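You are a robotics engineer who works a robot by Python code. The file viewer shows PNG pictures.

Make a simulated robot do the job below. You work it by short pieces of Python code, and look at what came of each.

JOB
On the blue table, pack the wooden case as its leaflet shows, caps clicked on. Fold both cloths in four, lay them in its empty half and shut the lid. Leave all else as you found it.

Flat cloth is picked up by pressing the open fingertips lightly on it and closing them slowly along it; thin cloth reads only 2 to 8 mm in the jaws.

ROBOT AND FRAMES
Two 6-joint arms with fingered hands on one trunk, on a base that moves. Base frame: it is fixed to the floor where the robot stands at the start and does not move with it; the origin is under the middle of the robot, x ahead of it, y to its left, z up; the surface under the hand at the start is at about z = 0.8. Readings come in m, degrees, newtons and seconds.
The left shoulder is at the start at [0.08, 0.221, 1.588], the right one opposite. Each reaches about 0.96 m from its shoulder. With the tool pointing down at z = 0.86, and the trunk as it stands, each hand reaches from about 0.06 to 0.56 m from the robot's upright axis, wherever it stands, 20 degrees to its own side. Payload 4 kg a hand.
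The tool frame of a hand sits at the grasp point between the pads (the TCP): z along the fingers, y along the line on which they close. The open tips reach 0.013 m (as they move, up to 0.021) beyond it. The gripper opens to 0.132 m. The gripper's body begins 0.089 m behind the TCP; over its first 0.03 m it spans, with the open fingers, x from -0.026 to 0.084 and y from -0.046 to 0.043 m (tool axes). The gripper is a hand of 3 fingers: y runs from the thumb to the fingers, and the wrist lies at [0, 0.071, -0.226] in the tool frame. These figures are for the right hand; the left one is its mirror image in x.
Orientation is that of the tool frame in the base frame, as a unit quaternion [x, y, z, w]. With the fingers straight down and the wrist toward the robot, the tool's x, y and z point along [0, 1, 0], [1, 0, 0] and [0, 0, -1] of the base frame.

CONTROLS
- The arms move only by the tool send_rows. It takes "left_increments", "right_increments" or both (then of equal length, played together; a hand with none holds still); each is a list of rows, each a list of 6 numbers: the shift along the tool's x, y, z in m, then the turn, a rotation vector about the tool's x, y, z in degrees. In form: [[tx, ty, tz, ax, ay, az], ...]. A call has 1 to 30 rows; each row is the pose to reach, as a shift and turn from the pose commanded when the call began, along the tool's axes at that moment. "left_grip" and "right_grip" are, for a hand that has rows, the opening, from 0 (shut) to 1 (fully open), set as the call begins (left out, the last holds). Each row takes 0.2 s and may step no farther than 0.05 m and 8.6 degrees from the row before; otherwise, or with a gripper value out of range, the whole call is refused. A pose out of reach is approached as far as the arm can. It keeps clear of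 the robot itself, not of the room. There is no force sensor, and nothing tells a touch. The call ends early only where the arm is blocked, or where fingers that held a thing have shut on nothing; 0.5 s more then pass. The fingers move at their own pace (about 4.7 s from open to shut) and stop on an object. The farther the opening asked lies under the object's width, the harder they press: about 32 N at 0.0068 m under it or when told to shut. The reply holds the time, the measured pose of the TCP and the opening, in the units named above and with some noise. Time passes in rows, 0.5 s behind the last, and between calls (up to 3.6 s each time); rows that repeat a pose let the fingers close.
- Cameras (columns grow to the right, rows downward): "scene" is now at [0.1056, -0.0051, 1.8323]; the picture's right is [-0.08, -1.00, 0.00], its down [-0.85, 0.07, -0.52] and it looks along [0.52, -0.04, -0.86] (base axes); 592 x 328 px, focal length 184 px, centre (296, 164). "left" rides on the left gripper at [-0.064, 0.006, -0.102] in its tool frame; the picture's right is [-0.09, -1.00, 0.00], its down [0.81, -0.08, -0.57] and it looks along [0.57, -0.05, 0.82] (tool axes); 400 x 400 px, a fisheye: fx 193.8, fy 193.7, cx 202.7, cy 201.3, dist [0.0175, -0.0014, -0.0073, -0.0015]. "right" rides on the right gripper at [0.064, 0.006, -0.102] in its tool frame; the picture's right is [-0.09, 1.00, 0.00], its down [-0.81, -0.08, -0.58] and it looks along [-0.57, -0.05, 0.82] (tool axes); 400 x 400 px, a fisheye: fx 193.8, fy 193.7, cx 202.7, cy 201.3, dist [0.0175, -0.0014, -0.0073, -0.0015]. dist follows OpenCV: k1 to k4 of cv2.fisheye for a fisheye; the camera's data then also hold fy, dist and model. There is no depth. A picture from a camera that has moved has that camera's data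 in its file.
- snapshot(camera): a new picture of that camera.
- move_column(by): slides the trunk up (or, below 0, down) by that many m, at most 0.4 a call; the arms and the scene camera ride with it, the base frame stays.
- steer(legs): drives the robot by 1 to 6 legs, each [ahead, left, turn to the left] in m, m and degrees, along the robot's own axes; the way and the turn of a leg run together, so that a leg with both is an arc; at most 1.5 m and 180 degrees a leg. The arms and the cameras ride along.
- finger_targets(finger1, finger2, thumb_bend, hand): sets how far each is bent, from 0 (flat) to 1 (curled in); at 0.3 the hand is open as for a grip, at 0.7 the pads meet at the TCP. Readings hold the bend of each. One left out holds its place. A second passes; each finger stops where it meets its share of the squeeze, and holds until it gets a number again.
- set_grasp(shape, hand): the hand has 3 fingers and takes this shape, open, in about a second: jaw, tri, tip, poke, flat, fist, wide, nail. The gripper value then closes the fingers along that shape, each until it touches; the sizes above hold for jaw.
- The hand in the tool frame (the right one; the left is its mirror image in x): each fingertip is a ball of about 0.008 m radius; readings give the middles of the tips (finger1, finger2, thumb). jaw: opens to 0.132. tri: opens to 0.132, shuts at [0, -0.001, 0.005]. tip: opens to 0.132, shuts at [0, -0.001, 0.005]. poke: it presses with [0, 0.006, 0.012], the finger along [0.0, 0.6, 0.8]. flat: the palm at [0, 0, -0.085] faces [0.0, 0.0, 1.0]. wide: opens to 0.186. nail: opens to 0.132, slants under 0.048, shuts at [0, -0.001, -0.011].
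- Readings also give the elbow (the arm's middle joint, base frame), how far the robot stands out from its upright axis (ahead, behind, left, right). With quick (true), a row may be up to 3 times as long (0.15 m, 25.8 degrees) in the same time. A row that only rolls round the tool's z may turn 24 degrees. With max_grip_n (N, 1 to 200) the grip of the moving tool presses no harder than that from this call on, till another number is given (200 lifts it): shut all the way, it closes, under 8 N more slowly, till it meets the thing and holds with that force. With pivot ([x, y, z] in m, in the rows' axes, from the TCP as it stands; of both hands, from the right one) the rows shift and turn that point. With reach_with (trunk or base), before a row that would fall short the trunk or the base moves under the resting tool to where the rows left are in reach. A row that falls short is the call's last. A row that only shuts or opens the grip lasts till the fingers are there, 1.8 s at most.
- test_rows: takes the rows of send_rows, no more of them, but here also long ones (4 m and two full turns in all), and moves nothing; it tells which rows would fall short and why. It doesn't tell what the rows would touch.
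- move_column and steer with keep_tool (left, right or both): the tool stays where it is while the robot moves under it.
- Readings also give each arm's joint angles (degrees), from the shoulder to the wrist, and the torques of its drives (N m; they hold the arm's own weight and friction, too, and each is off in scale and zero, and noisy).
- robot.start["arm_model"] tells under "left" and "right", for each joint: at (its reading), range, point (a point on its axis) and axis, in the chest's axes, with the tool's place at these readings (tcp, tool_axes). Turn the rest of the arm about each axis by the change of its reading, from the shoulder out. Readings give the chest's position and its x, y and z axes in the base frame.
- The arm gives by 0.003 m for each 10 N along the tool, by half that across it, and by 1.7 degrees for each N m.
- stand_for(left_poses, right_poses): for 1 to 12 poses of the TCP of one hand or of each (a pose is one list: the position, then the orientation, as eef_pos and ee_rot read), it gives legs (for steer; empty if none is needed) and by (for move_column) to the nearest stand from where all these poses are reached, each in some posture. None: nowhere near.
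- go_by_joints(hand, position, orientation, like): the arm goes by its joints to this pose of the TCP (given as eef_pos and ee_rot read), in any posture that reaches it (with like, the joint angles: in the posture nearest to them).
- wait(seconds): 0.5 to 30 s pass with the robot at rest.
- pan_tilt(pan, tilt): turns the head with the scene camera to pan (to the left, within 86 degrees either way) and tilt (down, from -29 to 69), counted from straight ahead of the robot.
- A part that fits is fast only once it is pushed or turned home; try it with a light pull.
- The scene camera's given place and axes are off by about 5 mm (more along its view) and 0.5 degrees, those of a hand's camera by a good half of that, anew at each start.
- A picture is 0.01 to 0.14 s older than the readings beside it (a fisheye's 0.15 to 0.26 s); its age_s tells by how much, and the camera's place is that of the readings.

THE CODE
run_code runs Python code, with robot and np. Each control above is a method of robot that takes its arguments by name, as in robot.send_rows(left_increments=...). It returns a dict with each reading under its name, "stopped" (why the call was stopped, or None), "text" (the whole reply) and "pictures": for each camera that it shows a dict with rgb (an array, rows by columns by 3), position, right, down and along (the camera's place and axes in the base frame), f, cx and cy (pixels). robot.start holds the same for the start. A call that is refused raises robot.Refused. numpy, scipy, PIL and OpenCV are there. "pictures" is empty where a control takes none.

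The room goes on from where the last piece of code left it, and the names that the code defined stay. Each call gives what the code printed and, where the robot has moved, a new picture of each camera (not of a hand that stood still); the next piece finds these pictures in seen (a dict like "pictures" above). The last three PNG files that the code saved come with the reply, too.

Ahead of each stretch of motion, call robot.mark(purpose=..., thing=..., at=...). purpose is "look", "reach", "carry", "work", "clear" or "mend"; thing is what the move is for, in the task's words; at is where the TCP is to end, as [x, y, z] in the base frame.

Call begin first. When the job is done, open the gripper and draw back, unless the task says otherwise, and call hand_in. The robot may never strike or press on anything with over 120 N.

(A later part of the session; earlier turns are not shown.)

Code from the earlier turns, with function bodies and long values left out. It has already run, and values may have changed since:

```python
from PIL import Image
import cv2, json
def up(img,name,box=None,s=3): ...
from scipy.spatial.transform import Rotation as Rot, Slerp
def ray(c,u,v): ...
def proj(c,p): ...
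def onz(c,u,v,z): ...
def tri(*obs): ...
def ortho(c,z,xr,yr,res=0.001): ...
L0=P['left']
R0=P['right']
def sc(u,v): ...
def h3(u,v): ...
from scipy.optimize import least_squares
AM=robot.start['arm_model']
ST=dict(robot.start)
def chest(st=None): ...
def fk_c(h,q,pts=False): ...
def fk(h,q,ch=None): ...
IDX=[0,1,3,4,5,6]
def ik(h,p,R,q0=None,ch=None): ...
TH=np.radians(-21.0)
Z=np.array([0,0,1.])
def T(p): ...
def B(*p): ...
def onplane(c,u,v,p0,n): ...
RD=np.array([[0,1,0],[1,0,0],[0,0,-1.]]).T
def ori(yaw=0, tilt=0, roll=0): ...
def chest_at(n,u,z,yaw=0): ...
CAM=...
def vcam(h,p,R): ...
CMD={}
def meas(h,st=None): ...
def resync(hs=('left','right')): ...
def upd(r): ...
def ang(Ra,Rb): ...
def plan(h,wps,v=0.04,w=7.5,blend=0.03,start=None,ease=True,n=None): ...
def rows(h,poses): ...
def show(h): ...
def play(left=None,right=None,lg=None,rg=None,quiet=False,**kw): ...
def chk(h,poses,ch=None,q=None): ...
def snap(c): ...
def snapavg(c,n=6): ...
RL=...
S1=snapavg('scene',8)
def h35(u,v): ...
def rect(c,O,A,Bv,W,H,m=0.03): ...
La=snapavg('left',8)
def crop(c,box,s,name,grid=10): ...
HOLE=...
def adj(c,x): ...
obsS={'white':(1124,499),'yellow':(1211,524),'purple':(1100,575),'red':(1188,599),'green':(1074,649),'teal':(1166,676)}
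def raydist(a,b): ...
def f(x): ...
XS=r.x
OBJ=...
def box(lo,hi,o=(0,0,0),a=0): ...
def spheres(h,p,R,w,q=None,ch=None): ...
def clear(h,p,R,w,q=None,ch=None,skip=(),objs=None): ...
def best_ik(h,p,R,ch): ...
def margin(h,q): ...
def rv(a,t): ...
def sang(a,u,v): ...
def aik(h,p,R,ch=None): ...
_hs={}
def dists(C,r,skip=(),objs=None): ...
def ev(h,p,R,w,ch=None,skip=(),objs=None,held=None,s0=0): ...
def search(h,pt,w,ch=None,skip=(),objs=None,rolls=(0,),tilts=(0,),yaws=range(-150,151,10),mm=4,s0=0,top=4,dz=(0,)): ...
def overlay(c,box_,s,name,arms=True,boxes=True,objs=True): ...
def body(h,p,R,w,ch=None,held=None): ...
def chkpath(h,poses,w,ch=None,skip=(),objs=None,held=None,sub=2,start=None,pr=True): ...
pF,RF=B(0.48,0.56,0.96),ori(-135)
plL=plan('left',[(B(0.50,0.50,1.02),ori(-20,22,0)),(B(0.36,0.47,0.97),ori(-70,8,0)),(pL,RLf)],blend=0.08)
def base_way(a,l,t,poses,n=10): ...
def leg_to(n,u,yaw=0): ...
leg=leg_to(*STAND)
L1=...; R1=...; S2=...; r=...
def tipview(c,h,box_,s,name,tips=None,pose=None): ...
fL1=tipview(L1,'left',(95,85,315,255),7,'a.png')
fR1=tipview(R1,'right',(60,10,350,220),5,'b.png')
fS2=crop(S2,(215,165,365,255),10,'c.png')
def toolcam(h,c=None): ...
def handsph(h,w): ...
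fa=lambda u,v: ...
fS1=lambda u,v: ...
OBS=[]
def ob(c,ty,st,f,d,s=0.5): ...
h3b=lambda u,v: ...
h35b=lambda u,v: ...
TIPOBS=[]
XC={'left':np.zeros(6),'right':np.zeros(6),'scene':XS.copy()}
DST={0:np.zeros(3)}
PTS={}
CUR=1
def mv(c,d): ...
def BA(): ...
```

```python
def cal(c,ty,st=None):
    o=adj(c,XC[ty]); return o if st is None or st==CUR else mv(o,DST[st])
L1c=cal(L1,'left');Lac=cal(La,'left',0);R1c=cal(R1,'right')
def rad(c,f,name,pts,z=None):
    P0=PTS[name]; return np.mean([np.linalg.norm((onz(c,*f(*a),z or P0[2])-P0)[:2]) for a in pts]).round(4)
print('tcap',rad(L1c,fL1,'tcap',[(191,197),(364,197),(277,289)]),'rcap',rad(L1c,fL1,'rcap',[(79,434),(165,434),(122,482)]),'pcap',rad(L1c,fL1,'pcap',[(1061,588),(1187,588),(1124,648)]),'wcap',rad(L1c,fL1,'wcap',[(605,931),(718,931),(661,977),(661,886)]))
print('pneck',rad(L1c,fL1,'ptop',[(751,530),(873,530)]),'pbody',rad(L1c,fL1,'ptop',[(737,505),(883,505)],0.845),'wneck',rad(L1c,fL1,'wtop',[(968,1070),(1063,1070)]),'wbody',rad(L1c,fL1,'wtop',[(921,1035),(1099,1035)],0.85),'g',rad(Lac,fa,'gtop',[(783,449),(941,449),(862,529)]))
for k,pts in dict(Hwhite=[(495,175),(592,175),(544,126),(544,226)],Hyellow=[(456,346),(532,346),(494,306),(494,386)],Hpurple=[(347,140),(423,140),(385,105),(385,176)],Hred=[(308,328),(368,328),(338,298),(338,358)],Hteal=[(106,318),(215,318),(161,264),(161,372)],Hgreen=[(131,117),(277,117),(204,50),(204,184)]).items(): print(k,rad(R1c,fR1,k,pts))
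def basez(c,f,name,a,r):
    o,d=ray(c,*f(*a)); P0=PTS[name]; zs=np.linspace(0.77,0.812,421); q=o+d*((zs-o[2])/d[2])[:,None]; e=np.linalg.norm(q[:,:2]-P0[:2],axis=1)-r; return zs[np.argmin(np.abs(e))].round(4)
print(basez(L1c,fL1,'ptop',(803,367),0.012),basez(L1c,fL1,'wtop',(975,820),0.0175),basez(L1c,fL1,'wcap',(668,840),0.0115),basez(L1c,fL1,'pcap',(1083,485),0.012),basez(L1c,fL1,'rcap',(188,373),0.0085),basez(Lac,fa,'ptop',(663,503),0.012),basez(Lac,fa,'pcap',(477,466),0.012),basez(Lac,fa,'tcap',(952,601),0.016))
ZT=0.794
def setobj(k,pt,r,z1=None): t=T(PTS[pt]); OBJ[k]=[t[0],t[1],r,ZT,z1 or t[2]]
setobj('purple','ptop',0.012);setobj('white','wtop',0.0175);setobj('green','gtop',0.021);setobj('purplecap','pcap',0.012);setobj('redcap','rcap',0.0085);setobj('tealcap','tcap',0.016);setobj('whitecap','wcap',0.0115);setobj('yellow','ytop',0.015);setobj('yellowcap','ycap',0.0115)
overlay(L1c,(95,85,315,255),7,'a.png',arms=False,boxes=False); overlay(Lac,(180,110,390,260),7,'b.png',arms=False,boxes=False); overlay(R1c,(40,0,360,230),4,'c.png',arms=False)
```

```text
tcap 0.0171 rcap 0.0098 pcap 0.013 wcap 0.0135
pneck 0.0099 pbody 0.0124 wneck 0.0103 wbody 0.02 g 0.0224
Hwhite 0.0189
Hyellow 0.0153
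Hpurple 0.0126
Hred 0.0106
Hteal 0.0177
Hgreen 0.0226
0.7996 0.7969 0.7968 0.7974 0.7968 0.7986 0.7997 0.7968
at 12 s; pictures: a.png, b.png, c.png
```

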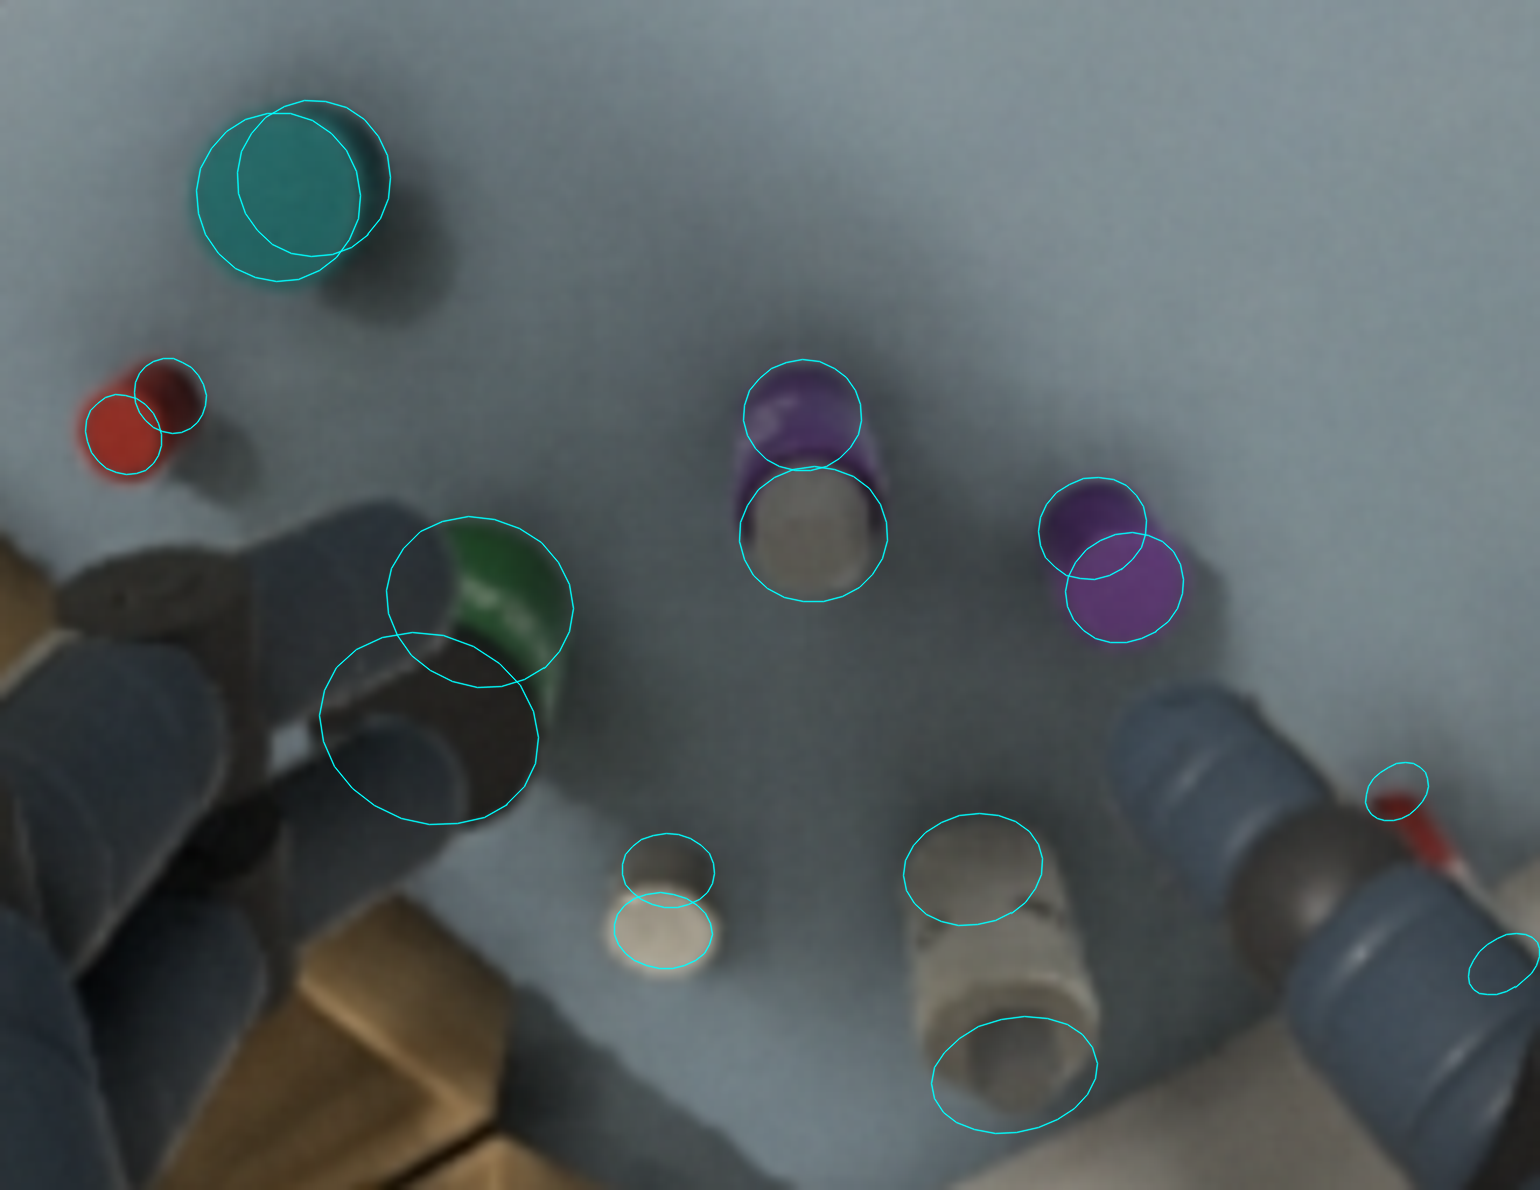

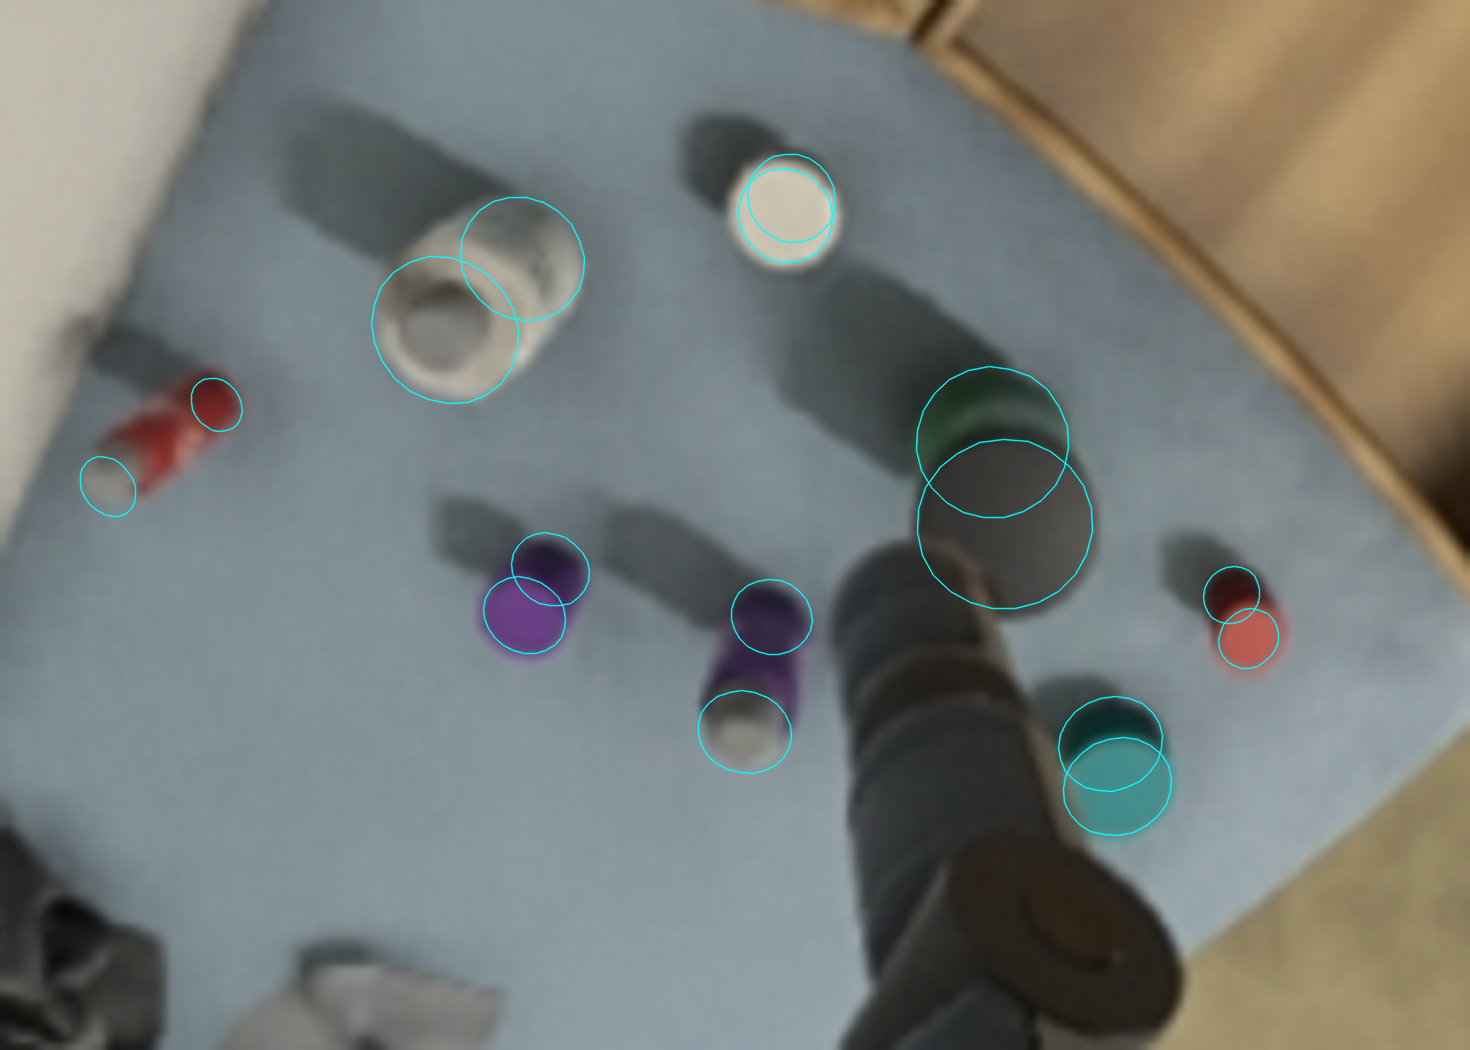

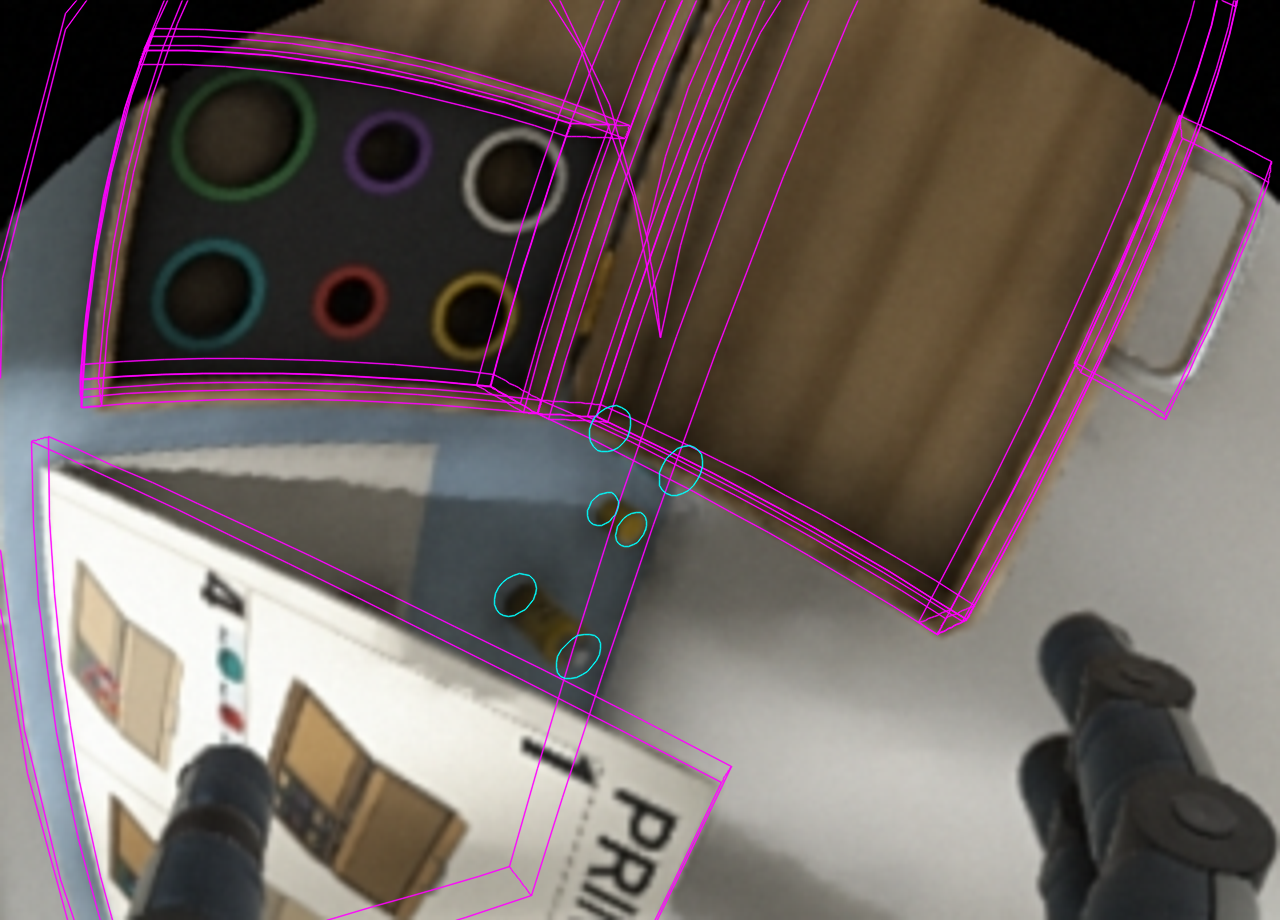

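```python
import time
ZT=0.798
LO=(0.565,0,0.843)
BOX={'table':box((0.316,-0.385,0.76),(0.711,0.99,ZT)),'wall':box((0.712,-1,0),(1.5,3,3)),'rwall':box((-1,-1,0),(1,-0.39,3)),
 'foam':box((0.362,0.08,ZT),(0.565,0.226,0.826)),'cfront':box((0.361,0.079,ZT),(0.369,0.406,0.844)),'cback':box((0.557,0.079,ZT),(0.565,0.406,0.844)),
 'cright':box((0.361,0.079,ZT),(0.565,0.087,0.844)),'cleft':box((0.361,0.398,ZT),(0.565,0.406,0.844)),'div':box((0.361,0.219,ZT),(0.565,0.226,0.843)),
 'handle':box((0.012,0.19,0.21),(0.032,0.30,0.245),LO,12),'leaf':box((-0.003,-0.37,0),(0.005,0.053,0.305),(0.342,0,ZT),28.5),
 'lidp':box((0.036,0.079,0),(0.043,0.406,0.21),LO,12),'lidr':box((0,0.079,0),(0.043,0.087,0.21),LO,12),'lidl':box((0,0.398,0),(0.043,0.406,0.21),LO,12),'lidt':box((0,0.079,0.202),(0.043,0.406,0.21),LO,12),'lidb':box((0,0.079,0),(0.043,0.406,0.008),LO,12)}
for k in OBJ: OBJ[k][3]=ZT
for k,r_ in dict(white=.0185,green=.022,purplecap=.0125,redcap=.0095,tealcap=.0167,whitecap=.013,yellow=.0145,teal=.0167).items(): OBJ[k][2]=r_
OBJ['red'][:2]=[0.670,0.613]; OBJ['red'][4]=0.862; OBJ['teal'][:2]=[0.652,0.063]
HOLE={k:tuple(T(PTS['H'+k])[:2]) for k in HOLE}
def ytr(R):
    e=Rot.from_matrix((rv(Z,TH)@RD).T@R).as_euler('ZXY',degrees=True); return np.array([-e[0],-e[1],e[2]])
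def ori(yaw=0,tilt=0,roll=0):
    return rv(Z,TH+np.radians(yaw))@RD@rv(np.array([1.,0,0]),-np.radians(tilt))@rv(np.array([0,1.,0]),np.radians(roll))
def six(pose): return np.r_[T(pose[0]),ytr(pose[1])]
def pose(x): return (B(x[:3]),ori(*x[3:6]))
print(six(CMD['right']),six(CMD['left']))
def opt(h,xs,w,K=12,c0=0.025,m0=8,skip=(),held=None,ch=None,wt=1.0,nfev=60,objs=None):
    """xs: list of six-vectors (start, guesses..., end). returns list of six-vectors"""
    xs=np.array(xs,float); sc_=np.array([1,1,1,.002,.003*wt,.003*wt])
    d=np.r_[0,np.cumsum(np.linalg.norm(np.diff(xs,axis=0)*sc_,axis=1))]; t=np.linspace(0,d[-1],K+2)
    X0=np.stack([np.interp(t,d,xs[:,k]) for k in range(6)],1); rg=np.array(AM[h]['range'])[IDX]; ch=ch or chest()
    cache={}
    def pen(x):
        k=x.tobytes()
        if k not in cache:
            q,ex,C,r=body(h,*pose(x),w,ch,held); D,ks=dists(C,r,skip,objs); dm=D.min(0)
            m=np.minimum(q[IDX]-rg[:,0],rg[:,1]-q[IDX])
            cache[k]=np.r_[np.maximum(0,c0-dm)*3,np.maximum(0,m0-m)*0.012,max(0,ex+0.012)*8]
        return cache[k]
    def f(v):
        X=np.vstack([X0[:1],v.reshape(K,6)/sc_,X0[-1:]]); Y=X*sc_
        pts=[X[i] for i in range(1,K+1)]+[(X[i]+X[i+1])/2 for i in range(K+1)]
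        return np.concatenate([0.5*np.diff(Y,axis=0).ravel(),1.2*np.diff(Y,2,axis=0).ravel()]+[pen(x) for x in pts])
    r=least_squares(f,(X0[1:-1]*sc_).ravel(),max_nfev=nfev,x_scale=0.01,ftol=1e-4)
    return np.vstack([X0[:1],r.x.reshape(K,6)/sc_,X0[-1:]])
print(' yellow',search('right',(*OBJ['yellow'][:2],0.85),0.045,None,('yellow','table'),rolls=(0,),dz=(0,0.06),top=6))
print(' Hy',search('right',(*HOLE['yellow'],0.857),0.034,None,rolls=(0,),dz=(0,0.06),top=6))
t0=time.time()
xe=np.r_[OBJ['yellow'][:2],0.91,65,0,0]
X=opt('right',[six(CMD['right']),[0.5,0.03,1.12,50,40,-15],[0.59,-0.04,1.05,62,20,-5],xe],0.06); print(time.time()-t0); print(X.round(3))
plR=plan('right',[pose(x) for x in X[1:]]); chkpath('right',plR,0.06)
```

```text
[  0.427    0.0914   1.0915  28.8734  34.6398 -21.4254] [   0.4754    0.5671    0.9587 -134.7594    0.3168   -0.068 ]
 yellow [(18, 'wall', 39, 'm5', (-60, 0, 0)), (18, 'wall', 34, 'm8', (-70, 0, 0)), (18, 'wall', 34, 'm23', (-100, 0, 0)), (17, 'lidr', 39, 'm16', (60, 0, 0)), (16, 'wall', 34, 'm17', (-90, 0, 0)), (16, 'wall', 34, 'm13', (-80, 0, 0))]
 Hy [(8, 'cright', 14, 'm38', (130, 0, 0)), (6, 'cright', 14, 'm31', (120, 0, 0)), (4, 'cright', 14, 'm25', (110, 0, 0)), (3, 'cright', 14, 'm8', (80, 0, 0)), (3, 'cright', 14, 'm19', (100, 0, 0)), (3, 'cright', 14, 'm13', (90, 0, 0))]
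1.4427239894866943
[[  0.427   0.091   1.092  28.873  34.64  -21.425]
 [  0.444   0.071   1.09   37.761  35.623 -23.93 ]
 [  0.46    0.055   1.096  43.536  32.716 -26.563]
 [  0.475   0.04    1.107  48.166  28.308 -28.429]
 [  0.49    0.027   1.117  52.865  24.169 -28.89 ]
 [  0.507   0.014   1.118  57.072  20.715 -27.74 ]
 [  0.525   0.004   1.108  59.981  17.556 -25.213]
 [  0.542  -0.005   1.091  61.819  14.599 -21.758]
 [  0.559  -0.014   1.068  62.818  11.741 -17.708]
 [  0.575  -0.021   1.042  63.204   8.953 -13.365]
 [  0.588  -0.028   1.013  63.347   6.308  -9.109]
 [  0.599  -0.035   0.981  63.573   3.906  -5.336]
 [  0.606  -0.041   0.946  64.195   1.869  -2.462]
 [  0.611  -0.048   0.91   65.      0.      0.   ]]
right 13 rows: m5/51 m7/38 m7/27leaf m7/23leaf m8/21leaf m8/23leaf m8/25leaf m7/30 m8/32 m9/23leaf m12/24leaf m15/36 m17/30
at 12 s; pictures: none, as the robot has not moved
```

```python
def coff(r): return ((r+0.008)-np.sqrt((r+0.008)**2-0.012**2))/2-0.0005
def over(n,u,ztip,R,c):
    """TCP so that the tips' plane is at ztip and the grip centre (tool y=c) is on the axis n,u"""
    return B(n,u,ztip)-R@np.array([0,c,0.0047])
def armgap(pl,pr,wl=0.06,wr=0.06):
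    a=body('left',*pl,wl); b=body('right',*pr,wr)
    return round(float((np.linalg.norm(a[2][:,None]-b[2][None],axis=2)-a[3][:,None]-b[3][None]).min()),3)
Rg=ori(-135)
pg=over(*OBJ['purple'][:2],0.839,Rg,coff(0.012))
plR=plan('right',[pose(x) for x in X[1:-1]])
plL=plan('left',[(pg+Z*0.05,Rg),(pg,Rg)],blend=0.02,n=8)
chkpath('left',plL,0.044,skip=('purple',)); chkpath('right',plR,0.06)
print(armgap((B(*HOLE['purple'],0.92),Rg),plR[-1]),armgap((B(*HOLE['purple'],0.85),Rg),plR[-1]))
t=robot.test_rows(right_increments=rows('right',plR))['text']; print(t)
if 'fall short' not in t:
    robot.mark(purpose='reach',thing='purple bottle',at=pg.tolist())
    r=play(left=plL,right=plR,lg=0.044/0.132,rg=0.06/0.132)
    L2=snapavg('left',5); R2=snapavg('right',6)
    overlay(cal(L2,'left'),(110,110,310,310),6,'a.png',arms=False,boxes=False)
    overlay(cal(R2,'right'),(60,40,340,300),5,'b.png',arms=False,boxes=False)
```

```text
left 8 rows: m35/96 m37/79 m41/63 m43/47 m46/33 m47/24green m48/19green m49/18green
right 12 rows: m5/51 m7/38 m7/27leaf m7/23leaf m8/21leaf m8/23leaf m8/25leaf m7/30 m8/32 m9/23leaf m11/24leaf m13/30
0.022 0.061
every row is in reach
right fingertips at the last pose, as now bent (base frame): [[0.596, -0.197, 0.943], [0.613, -0.214, 0.944], [0.496, -0.308, 0.94]]
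left T [0.498  0.5595 0.8438] err [0.0006 0.0002 0.0001] ang 0.4 w 0.0436 q [5.5, -16.8, 0.0, 87.8, -35.8, -44.2, -120.4]
right T [ 0.6054 -0.0421  0.9463] err [-0.0009 -0.0007  0.    ] ang 0.1 w 0.0597 q [3.7, 5.0, 0.0, 84.2, -36.6, -101.2, -70.0]
at 16 s; pictures: scene, right, left, a.png, b.png
```

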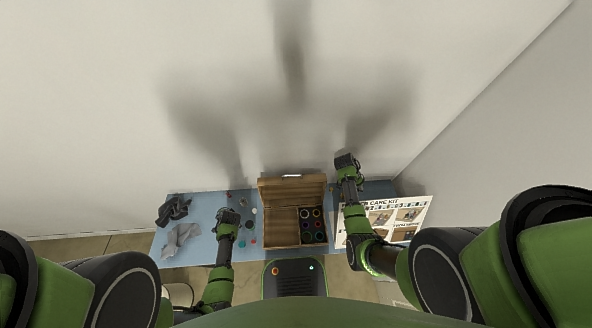

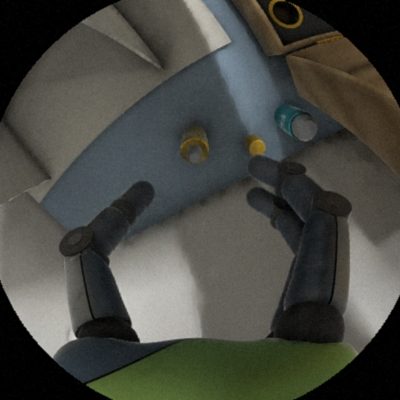

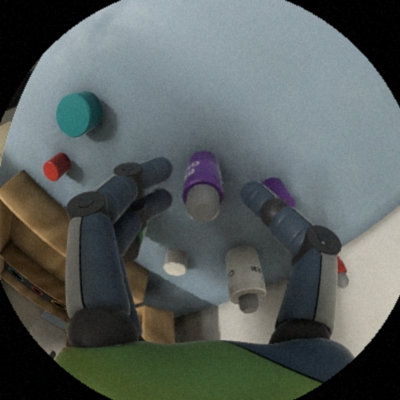

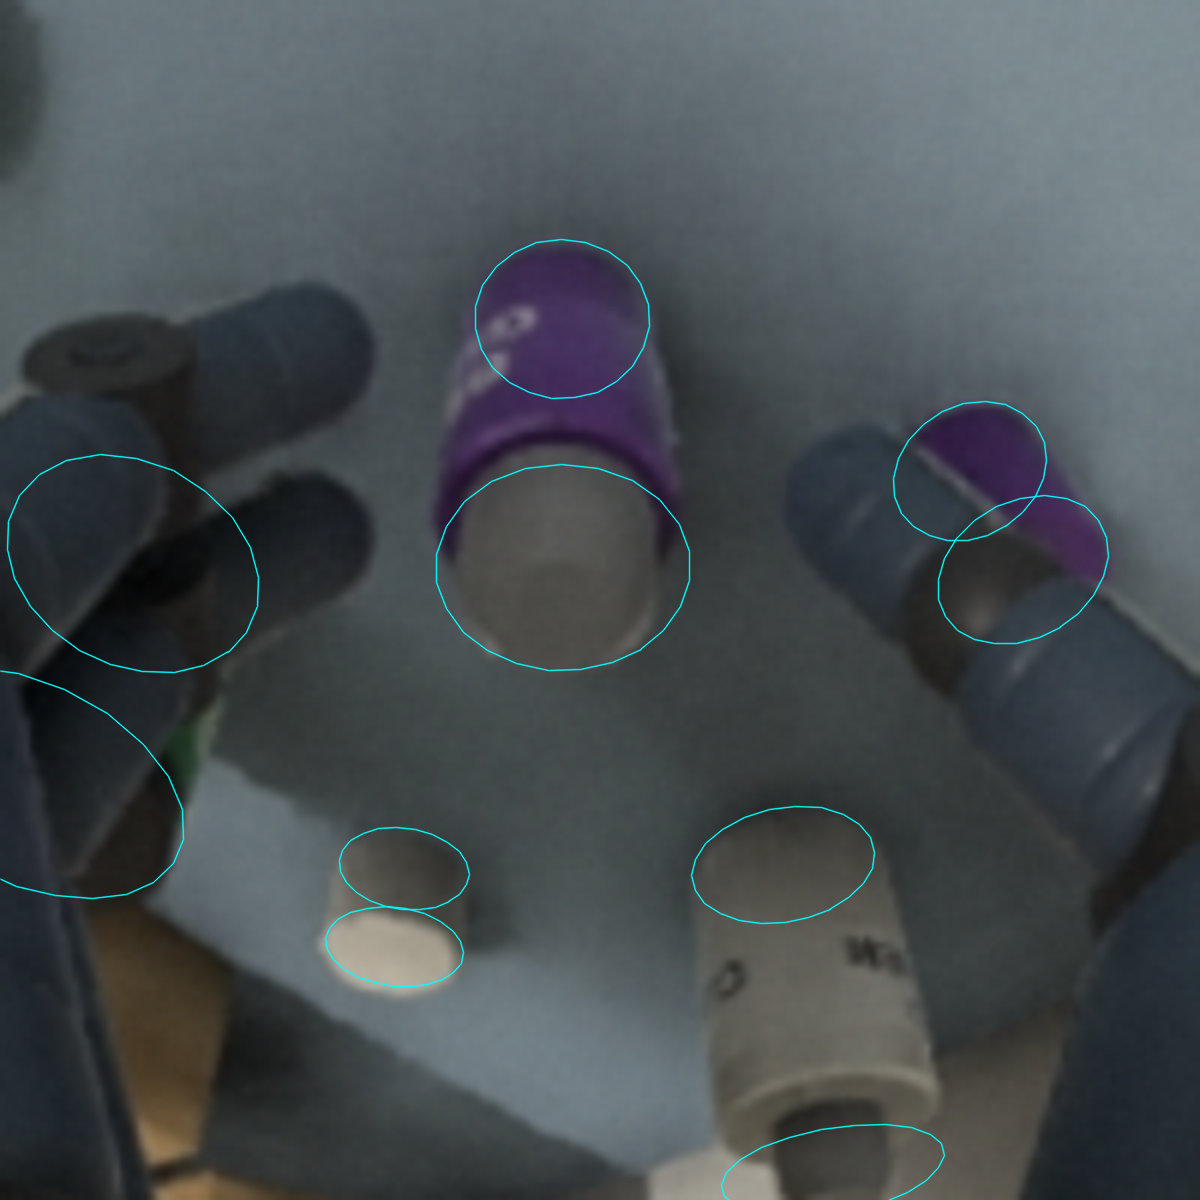

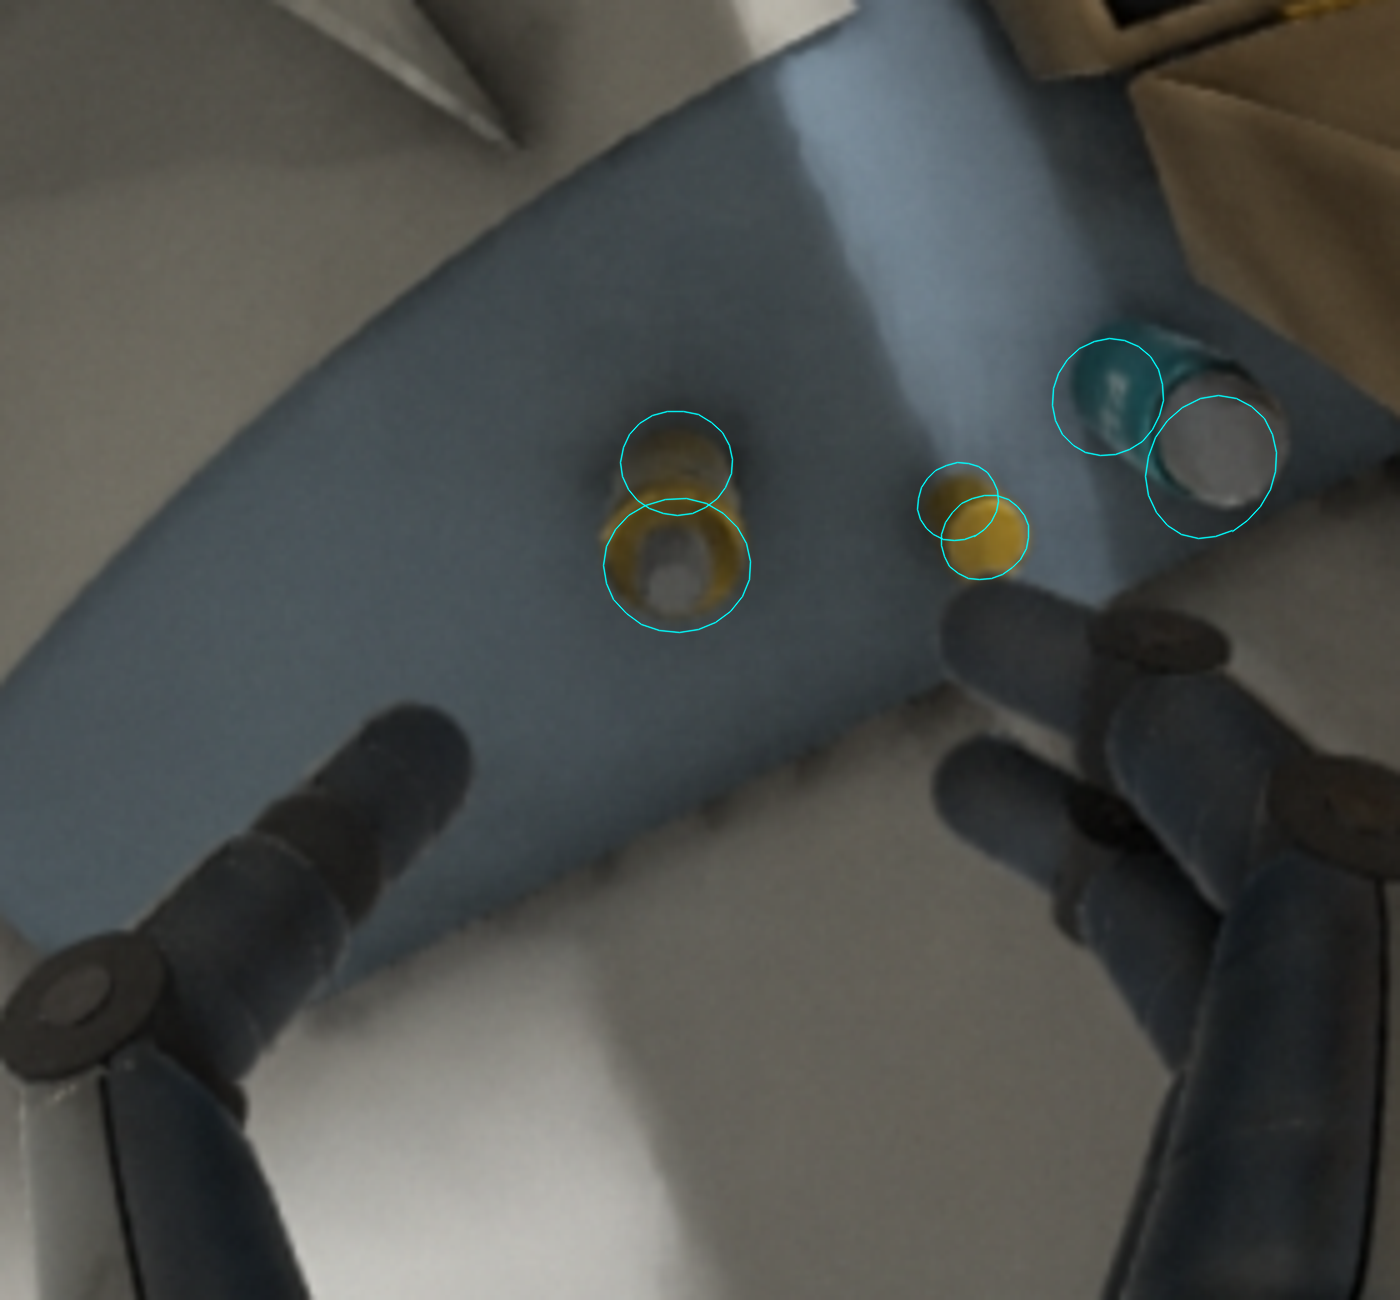

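```python
def cf(box_,s): return lambda u,v:(box_[0]+(u+.5)/s-.5,box_[1]+(v+.5)/s-.5)
ob(R2,'right',1,cf((60,40),5),dict(ytop=(675,589),ycap=(988,536),ttop=(1222,452)))
ob(S1,'scene',0,fS1,dict(ttop=(1325,372)),0.6)
fL2=crop(L2,(35,80,365,325),4,'a.png')
fR2=crop(R2,(170,90,330,190),9,'b.png')
```

```text
at 16 s; pictures: a.png, b.png
```

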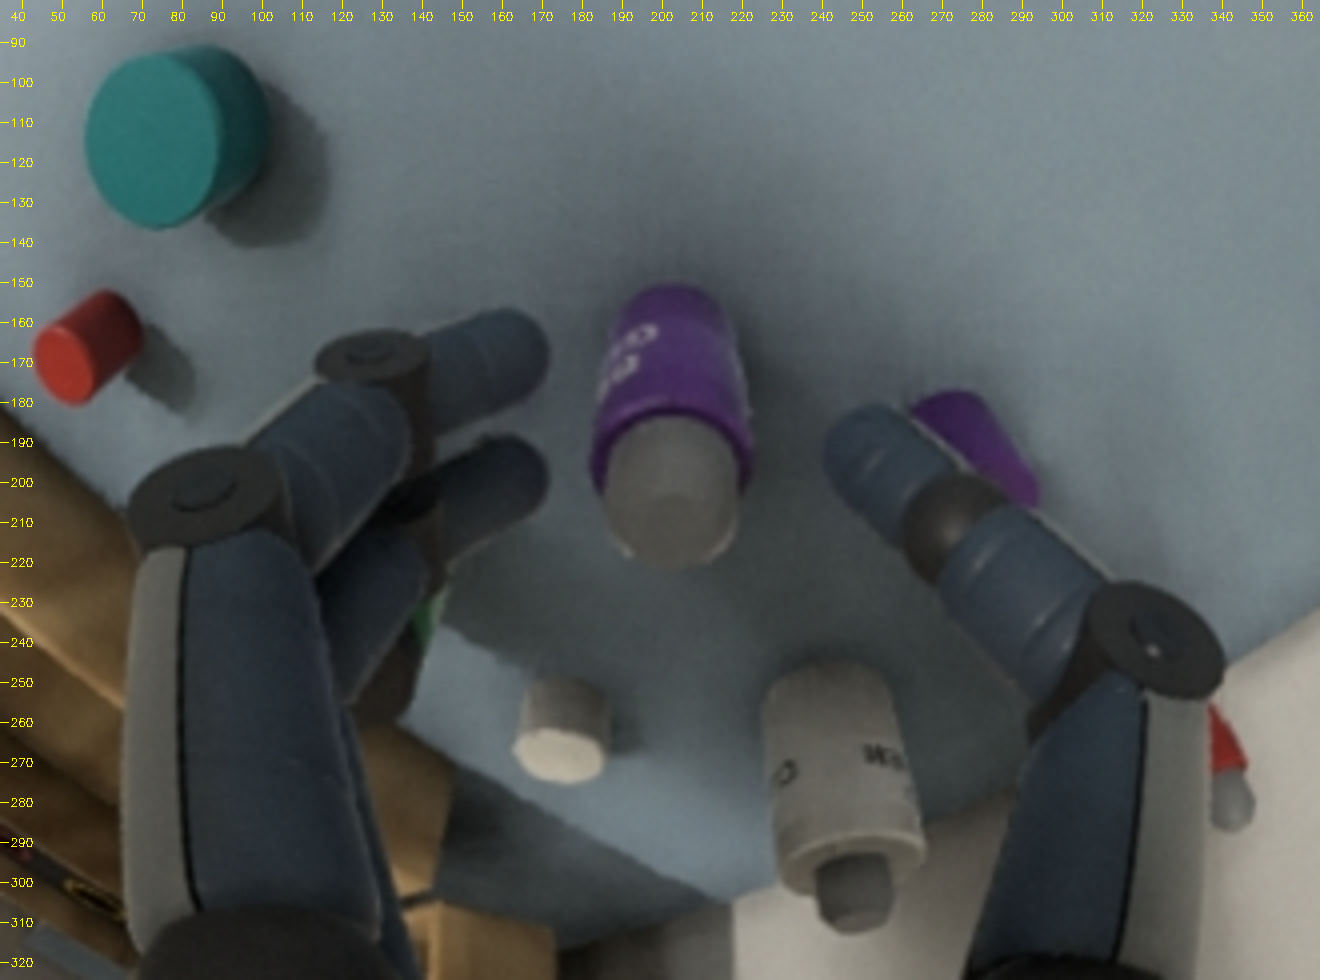

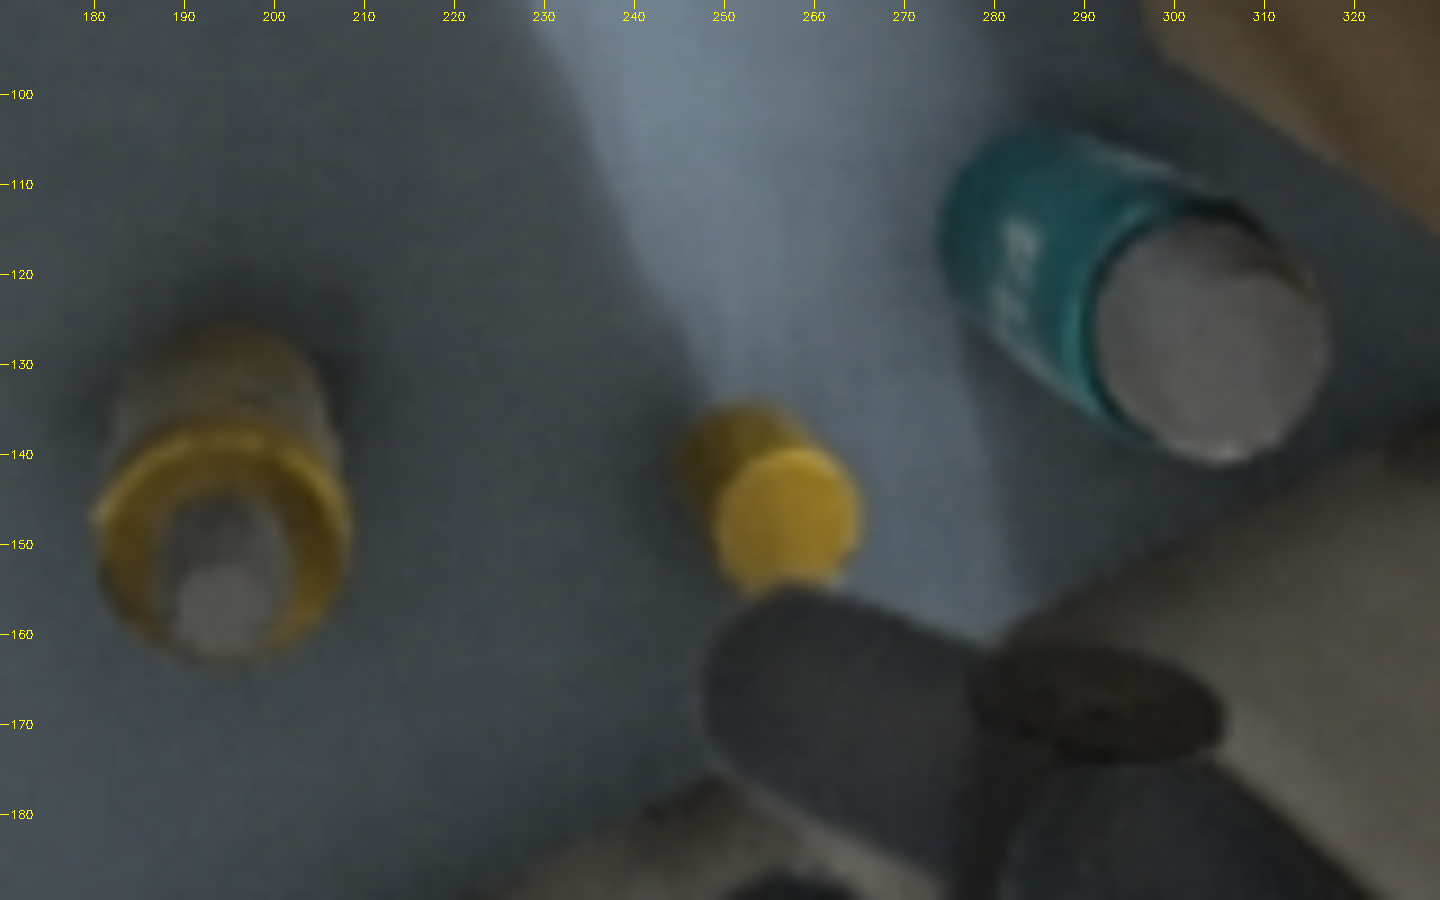

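```python
OBS[:]=[o for o in OBS if o[3] not in('ptop',)]
ob(L1,'left',1,fL1,dict(ptop=(813,550)),0.7); ob(La,'left',0,fa,dict(ptop=(635,632),rtop=(92,412)),0.7)
ob(L2,'left',1,fL2,dict(tcap=(153,141),rcap=(65,364),wcap=(560,756),wtop=(854,923),ptop=(671,531),rtop=(1236,820)),0.6)
BA()
R2c=cal(R2,'right'); L2c=cal(L2,'left')
print('yellow shoulder r',[rad(R2c,fR2,'ytop',[(93,525),(352,525)],z) for z in(0.85,0.855)])
print('teal base',[T(onz(R2c,*fR2(1040,232),z)) for z in(0.798,)],'ybase',T(onz(R2c,*fR2(228,413),0.798)))
for k,p in dict(purple='ptop',white='wtop',green='gtop',purplecap='pcap',redcap='rcap',tealcap='tcap',whitecap='wcap',yellow='ytop',yellowcap='ycap',teal='ttop',red='rtop').items(): setobj(k,p,OBJ[k][2])
HOLE={k:tuple(T(PTS['H'+k])[:2]) for k in HOLE}
def axisz(c,uv,n,u):
    o,d=ray(c,*uv); o=T(o);d=T(d); s=((np.array([n,u])-o[:2])@d[:2])/(d[:2]@d[:2]); return (o+s*d).round(4)
print('shoulders',axisz(L2c,fL2(671,468),*OBJ['purple'][:2]),axisz(L2c,fL2(851,864),*OBJ['white'][:2]),axisz(L2c,fL2(1227,764),*OBJ['red'][:2]),axisz(R2c,fR2(222,543),*OBJ['yellow'][:2]),axisz(R2c,fR2(1198,322),*OBJ['teal'][:2]))
print('rib foot',T(onz(R2c,*cf((60,40),5)(515,148),0.8)))
overlay(R2c,(170,0,400,190),6,'a.png',arms=False)
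```

```text
rms 0.45 {'left': array([-0.0024, -0.0021,  0.0007, -0.0029, -0.0017,  0.0024]), 'right': array([ 0.0024,  0.0006,  0.0001, -0.0035,  0.0036,  0.0007]), 'scene': array([ 0.0023, -0.0003,  0.0033,  0.0017,  0.0067,  0.0003])} {0: array([-0.0002, -0.0003,  0.0022])}
Hgreen [0.4054 0.1854 0.8261] [1.  1.2 3. ]
Hpurple [0.4643 0.1856 0.8263] [1.1 1.1 2.1]
Hred [0.4647 0.1196 0.8263] [1.  1.1 2. ]
Hteal [0.4053 0.1197 0.8257] [1.  1.2 1.9]
Hwhite [0.5242 0.1858 0.8263] [1.3 1.1 2.3]
Hyellow [0.5245 0.1196 0.8263] [1.2 1.2 2.2]
gtop [0.484  0.477  0.8491] [0.9 1.2 2.8]
pcap [0.5542 0.5909 0.8256] [1.  0.8 2. ]
ptop [0.4966 0.5573 0.8617] [0.6 0.8 1.4]
rcap [0.4034 0.4613 0.8195] [0.8 0.9 1.2]
rtop [0.6655 0.6106 0.8671] [1.7 1.  1.4]
tcap [0.3946 0.5178 0.8167] [0.8 0.8 1.4]
ttop [0.6507 0.0675 0.8558] [ 7.1  1.9 10.7]
wcap [0.565  0.4604 0.8188] [0.7 0.8 1.4]
wtop [0.6126 0.5181 0.8692] [0.9 0.8 1.4]
ycap [0.6582 0.013  0.8272] [1.6 1.  3.2]
ytop [ 0.6163 -0.0514  0.8629] [1.1 1.5 3.2]
large [('left', 1, 'wtop', [-0.5, 1.2]), ('scene', 1, 'ytop', [0.1, -0.7]), ('left', 1, 'wtop', [-0.1, -1.2])]
yellow shoulder r [np.float64(0.0161), np.float64(0.0164)]
teal base [array([0.6495, 0.0705, 0.798 ])] ybase [ 0.6152 -0.0499  0.798 ]
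shoulders [0.4965 0.5573 0.8467] [0.6131 0.5192 0.8544] [0.6651 0.615  0.8511] [ 0.6162 -0.0516  0.8442] [0.6484 0.0704 0.8488]
rib foot [ 0.5211 -0.0357  0.8   ]
at 16 s; pictures: a.png
```

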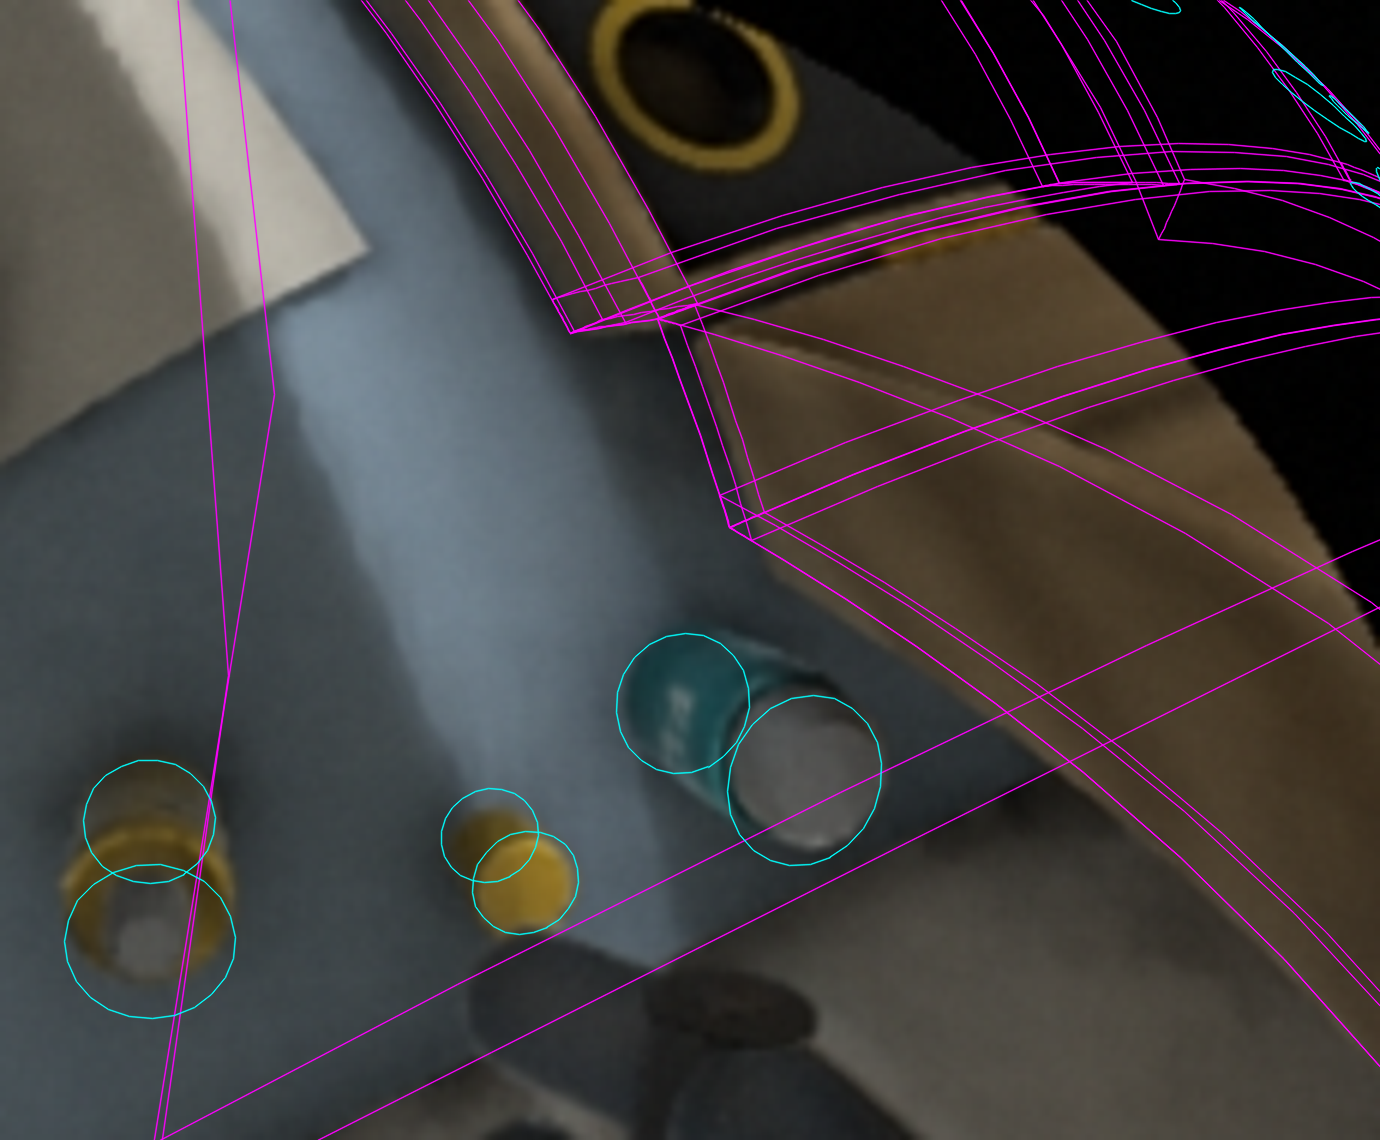

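```python
LO=(0.567,0,0.846)
BOX.update({'handle':box((0.012,0.19,0.21),(0.032,0.30,0.245),LO,12),'lidp':box((0.036,0.079,0),(0.045,0.406,0.21),LO,12),'lidr':box((0,0.079,0),(0.045,0.087,0.21),LO,12),'lidl':box((0,0.398,0),(0.045,0.406,0.21),LO,12),'lidt':box((0,0.079,0.202),(0.045,0.406,0.21),LO,12),'lidb':box((0,0.079,0),(0.045,0.406,0.008),LO,12)})
OBJ['teal'][:2]=[0.649,0.0695]; OBJ['yellow'][:3]=[0.6158,-0.0508,0.015]; OBJ['yellowcap'][2]=0.0108
Ry=ori(65); py=over(*OBJ['yellow'][:2],0.839,Ry,coff(0.015))
plR=plan('right',[(py+Z*0.06,Ry),(py,Ry)],blend=0.02,n=7)
print(chkpath('right',plR,0.05,skip=('yellow',)))
robot.mark(purpose='reach',thing='purple bottle',at=pg.tolist())
r=play(left=[CMD['left']]*7,right=plR,lg=0.0,rg=0.05/0.132,max_grip_n=12)
print(ST['left_fingertips'],ST['left_bend'])
L3=snapavg('left',4); R3=snapavg('right',5)
overlay(cal(L3,'left'),(130,120,280,260),6,'a.png',arms=False,boxes=False)
overlay(cal(R3,'right'),(120,90,400,260),5,'b.png',arms=False,boxes=False)
```

```text
right 7 rows: m14/36 m16/33 m18/26wall m21/25wall m24/23lidt m27/17lidt m29/15lidt
(14.6, 0.015)
left T [0.4979 0.5596 0.8442] err [0.0006 0.0003 0.0005] ang 0.4 w 0.0155 q [5.5, -16.8, 0.0, 87.9, -35.8, -44.2, -120.5]
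right T [ 0.6148 -0.0524  0.8443] err [-0.0005 -0.0006  0.0006] ang 0.3 w 0.0495 q [4.7, 14.3, 0.0, 53.9, -36.8, -85.6, -60.7]
[[-0.0129, 0.0136, 0.0049], [0.0113, 0.0154, 0.006], [0.0004, -0.019, 0.0043]] [0.66, 0.66, 0.64]
at 17 s; pictures: scene, right, left, a.png, b.png
```

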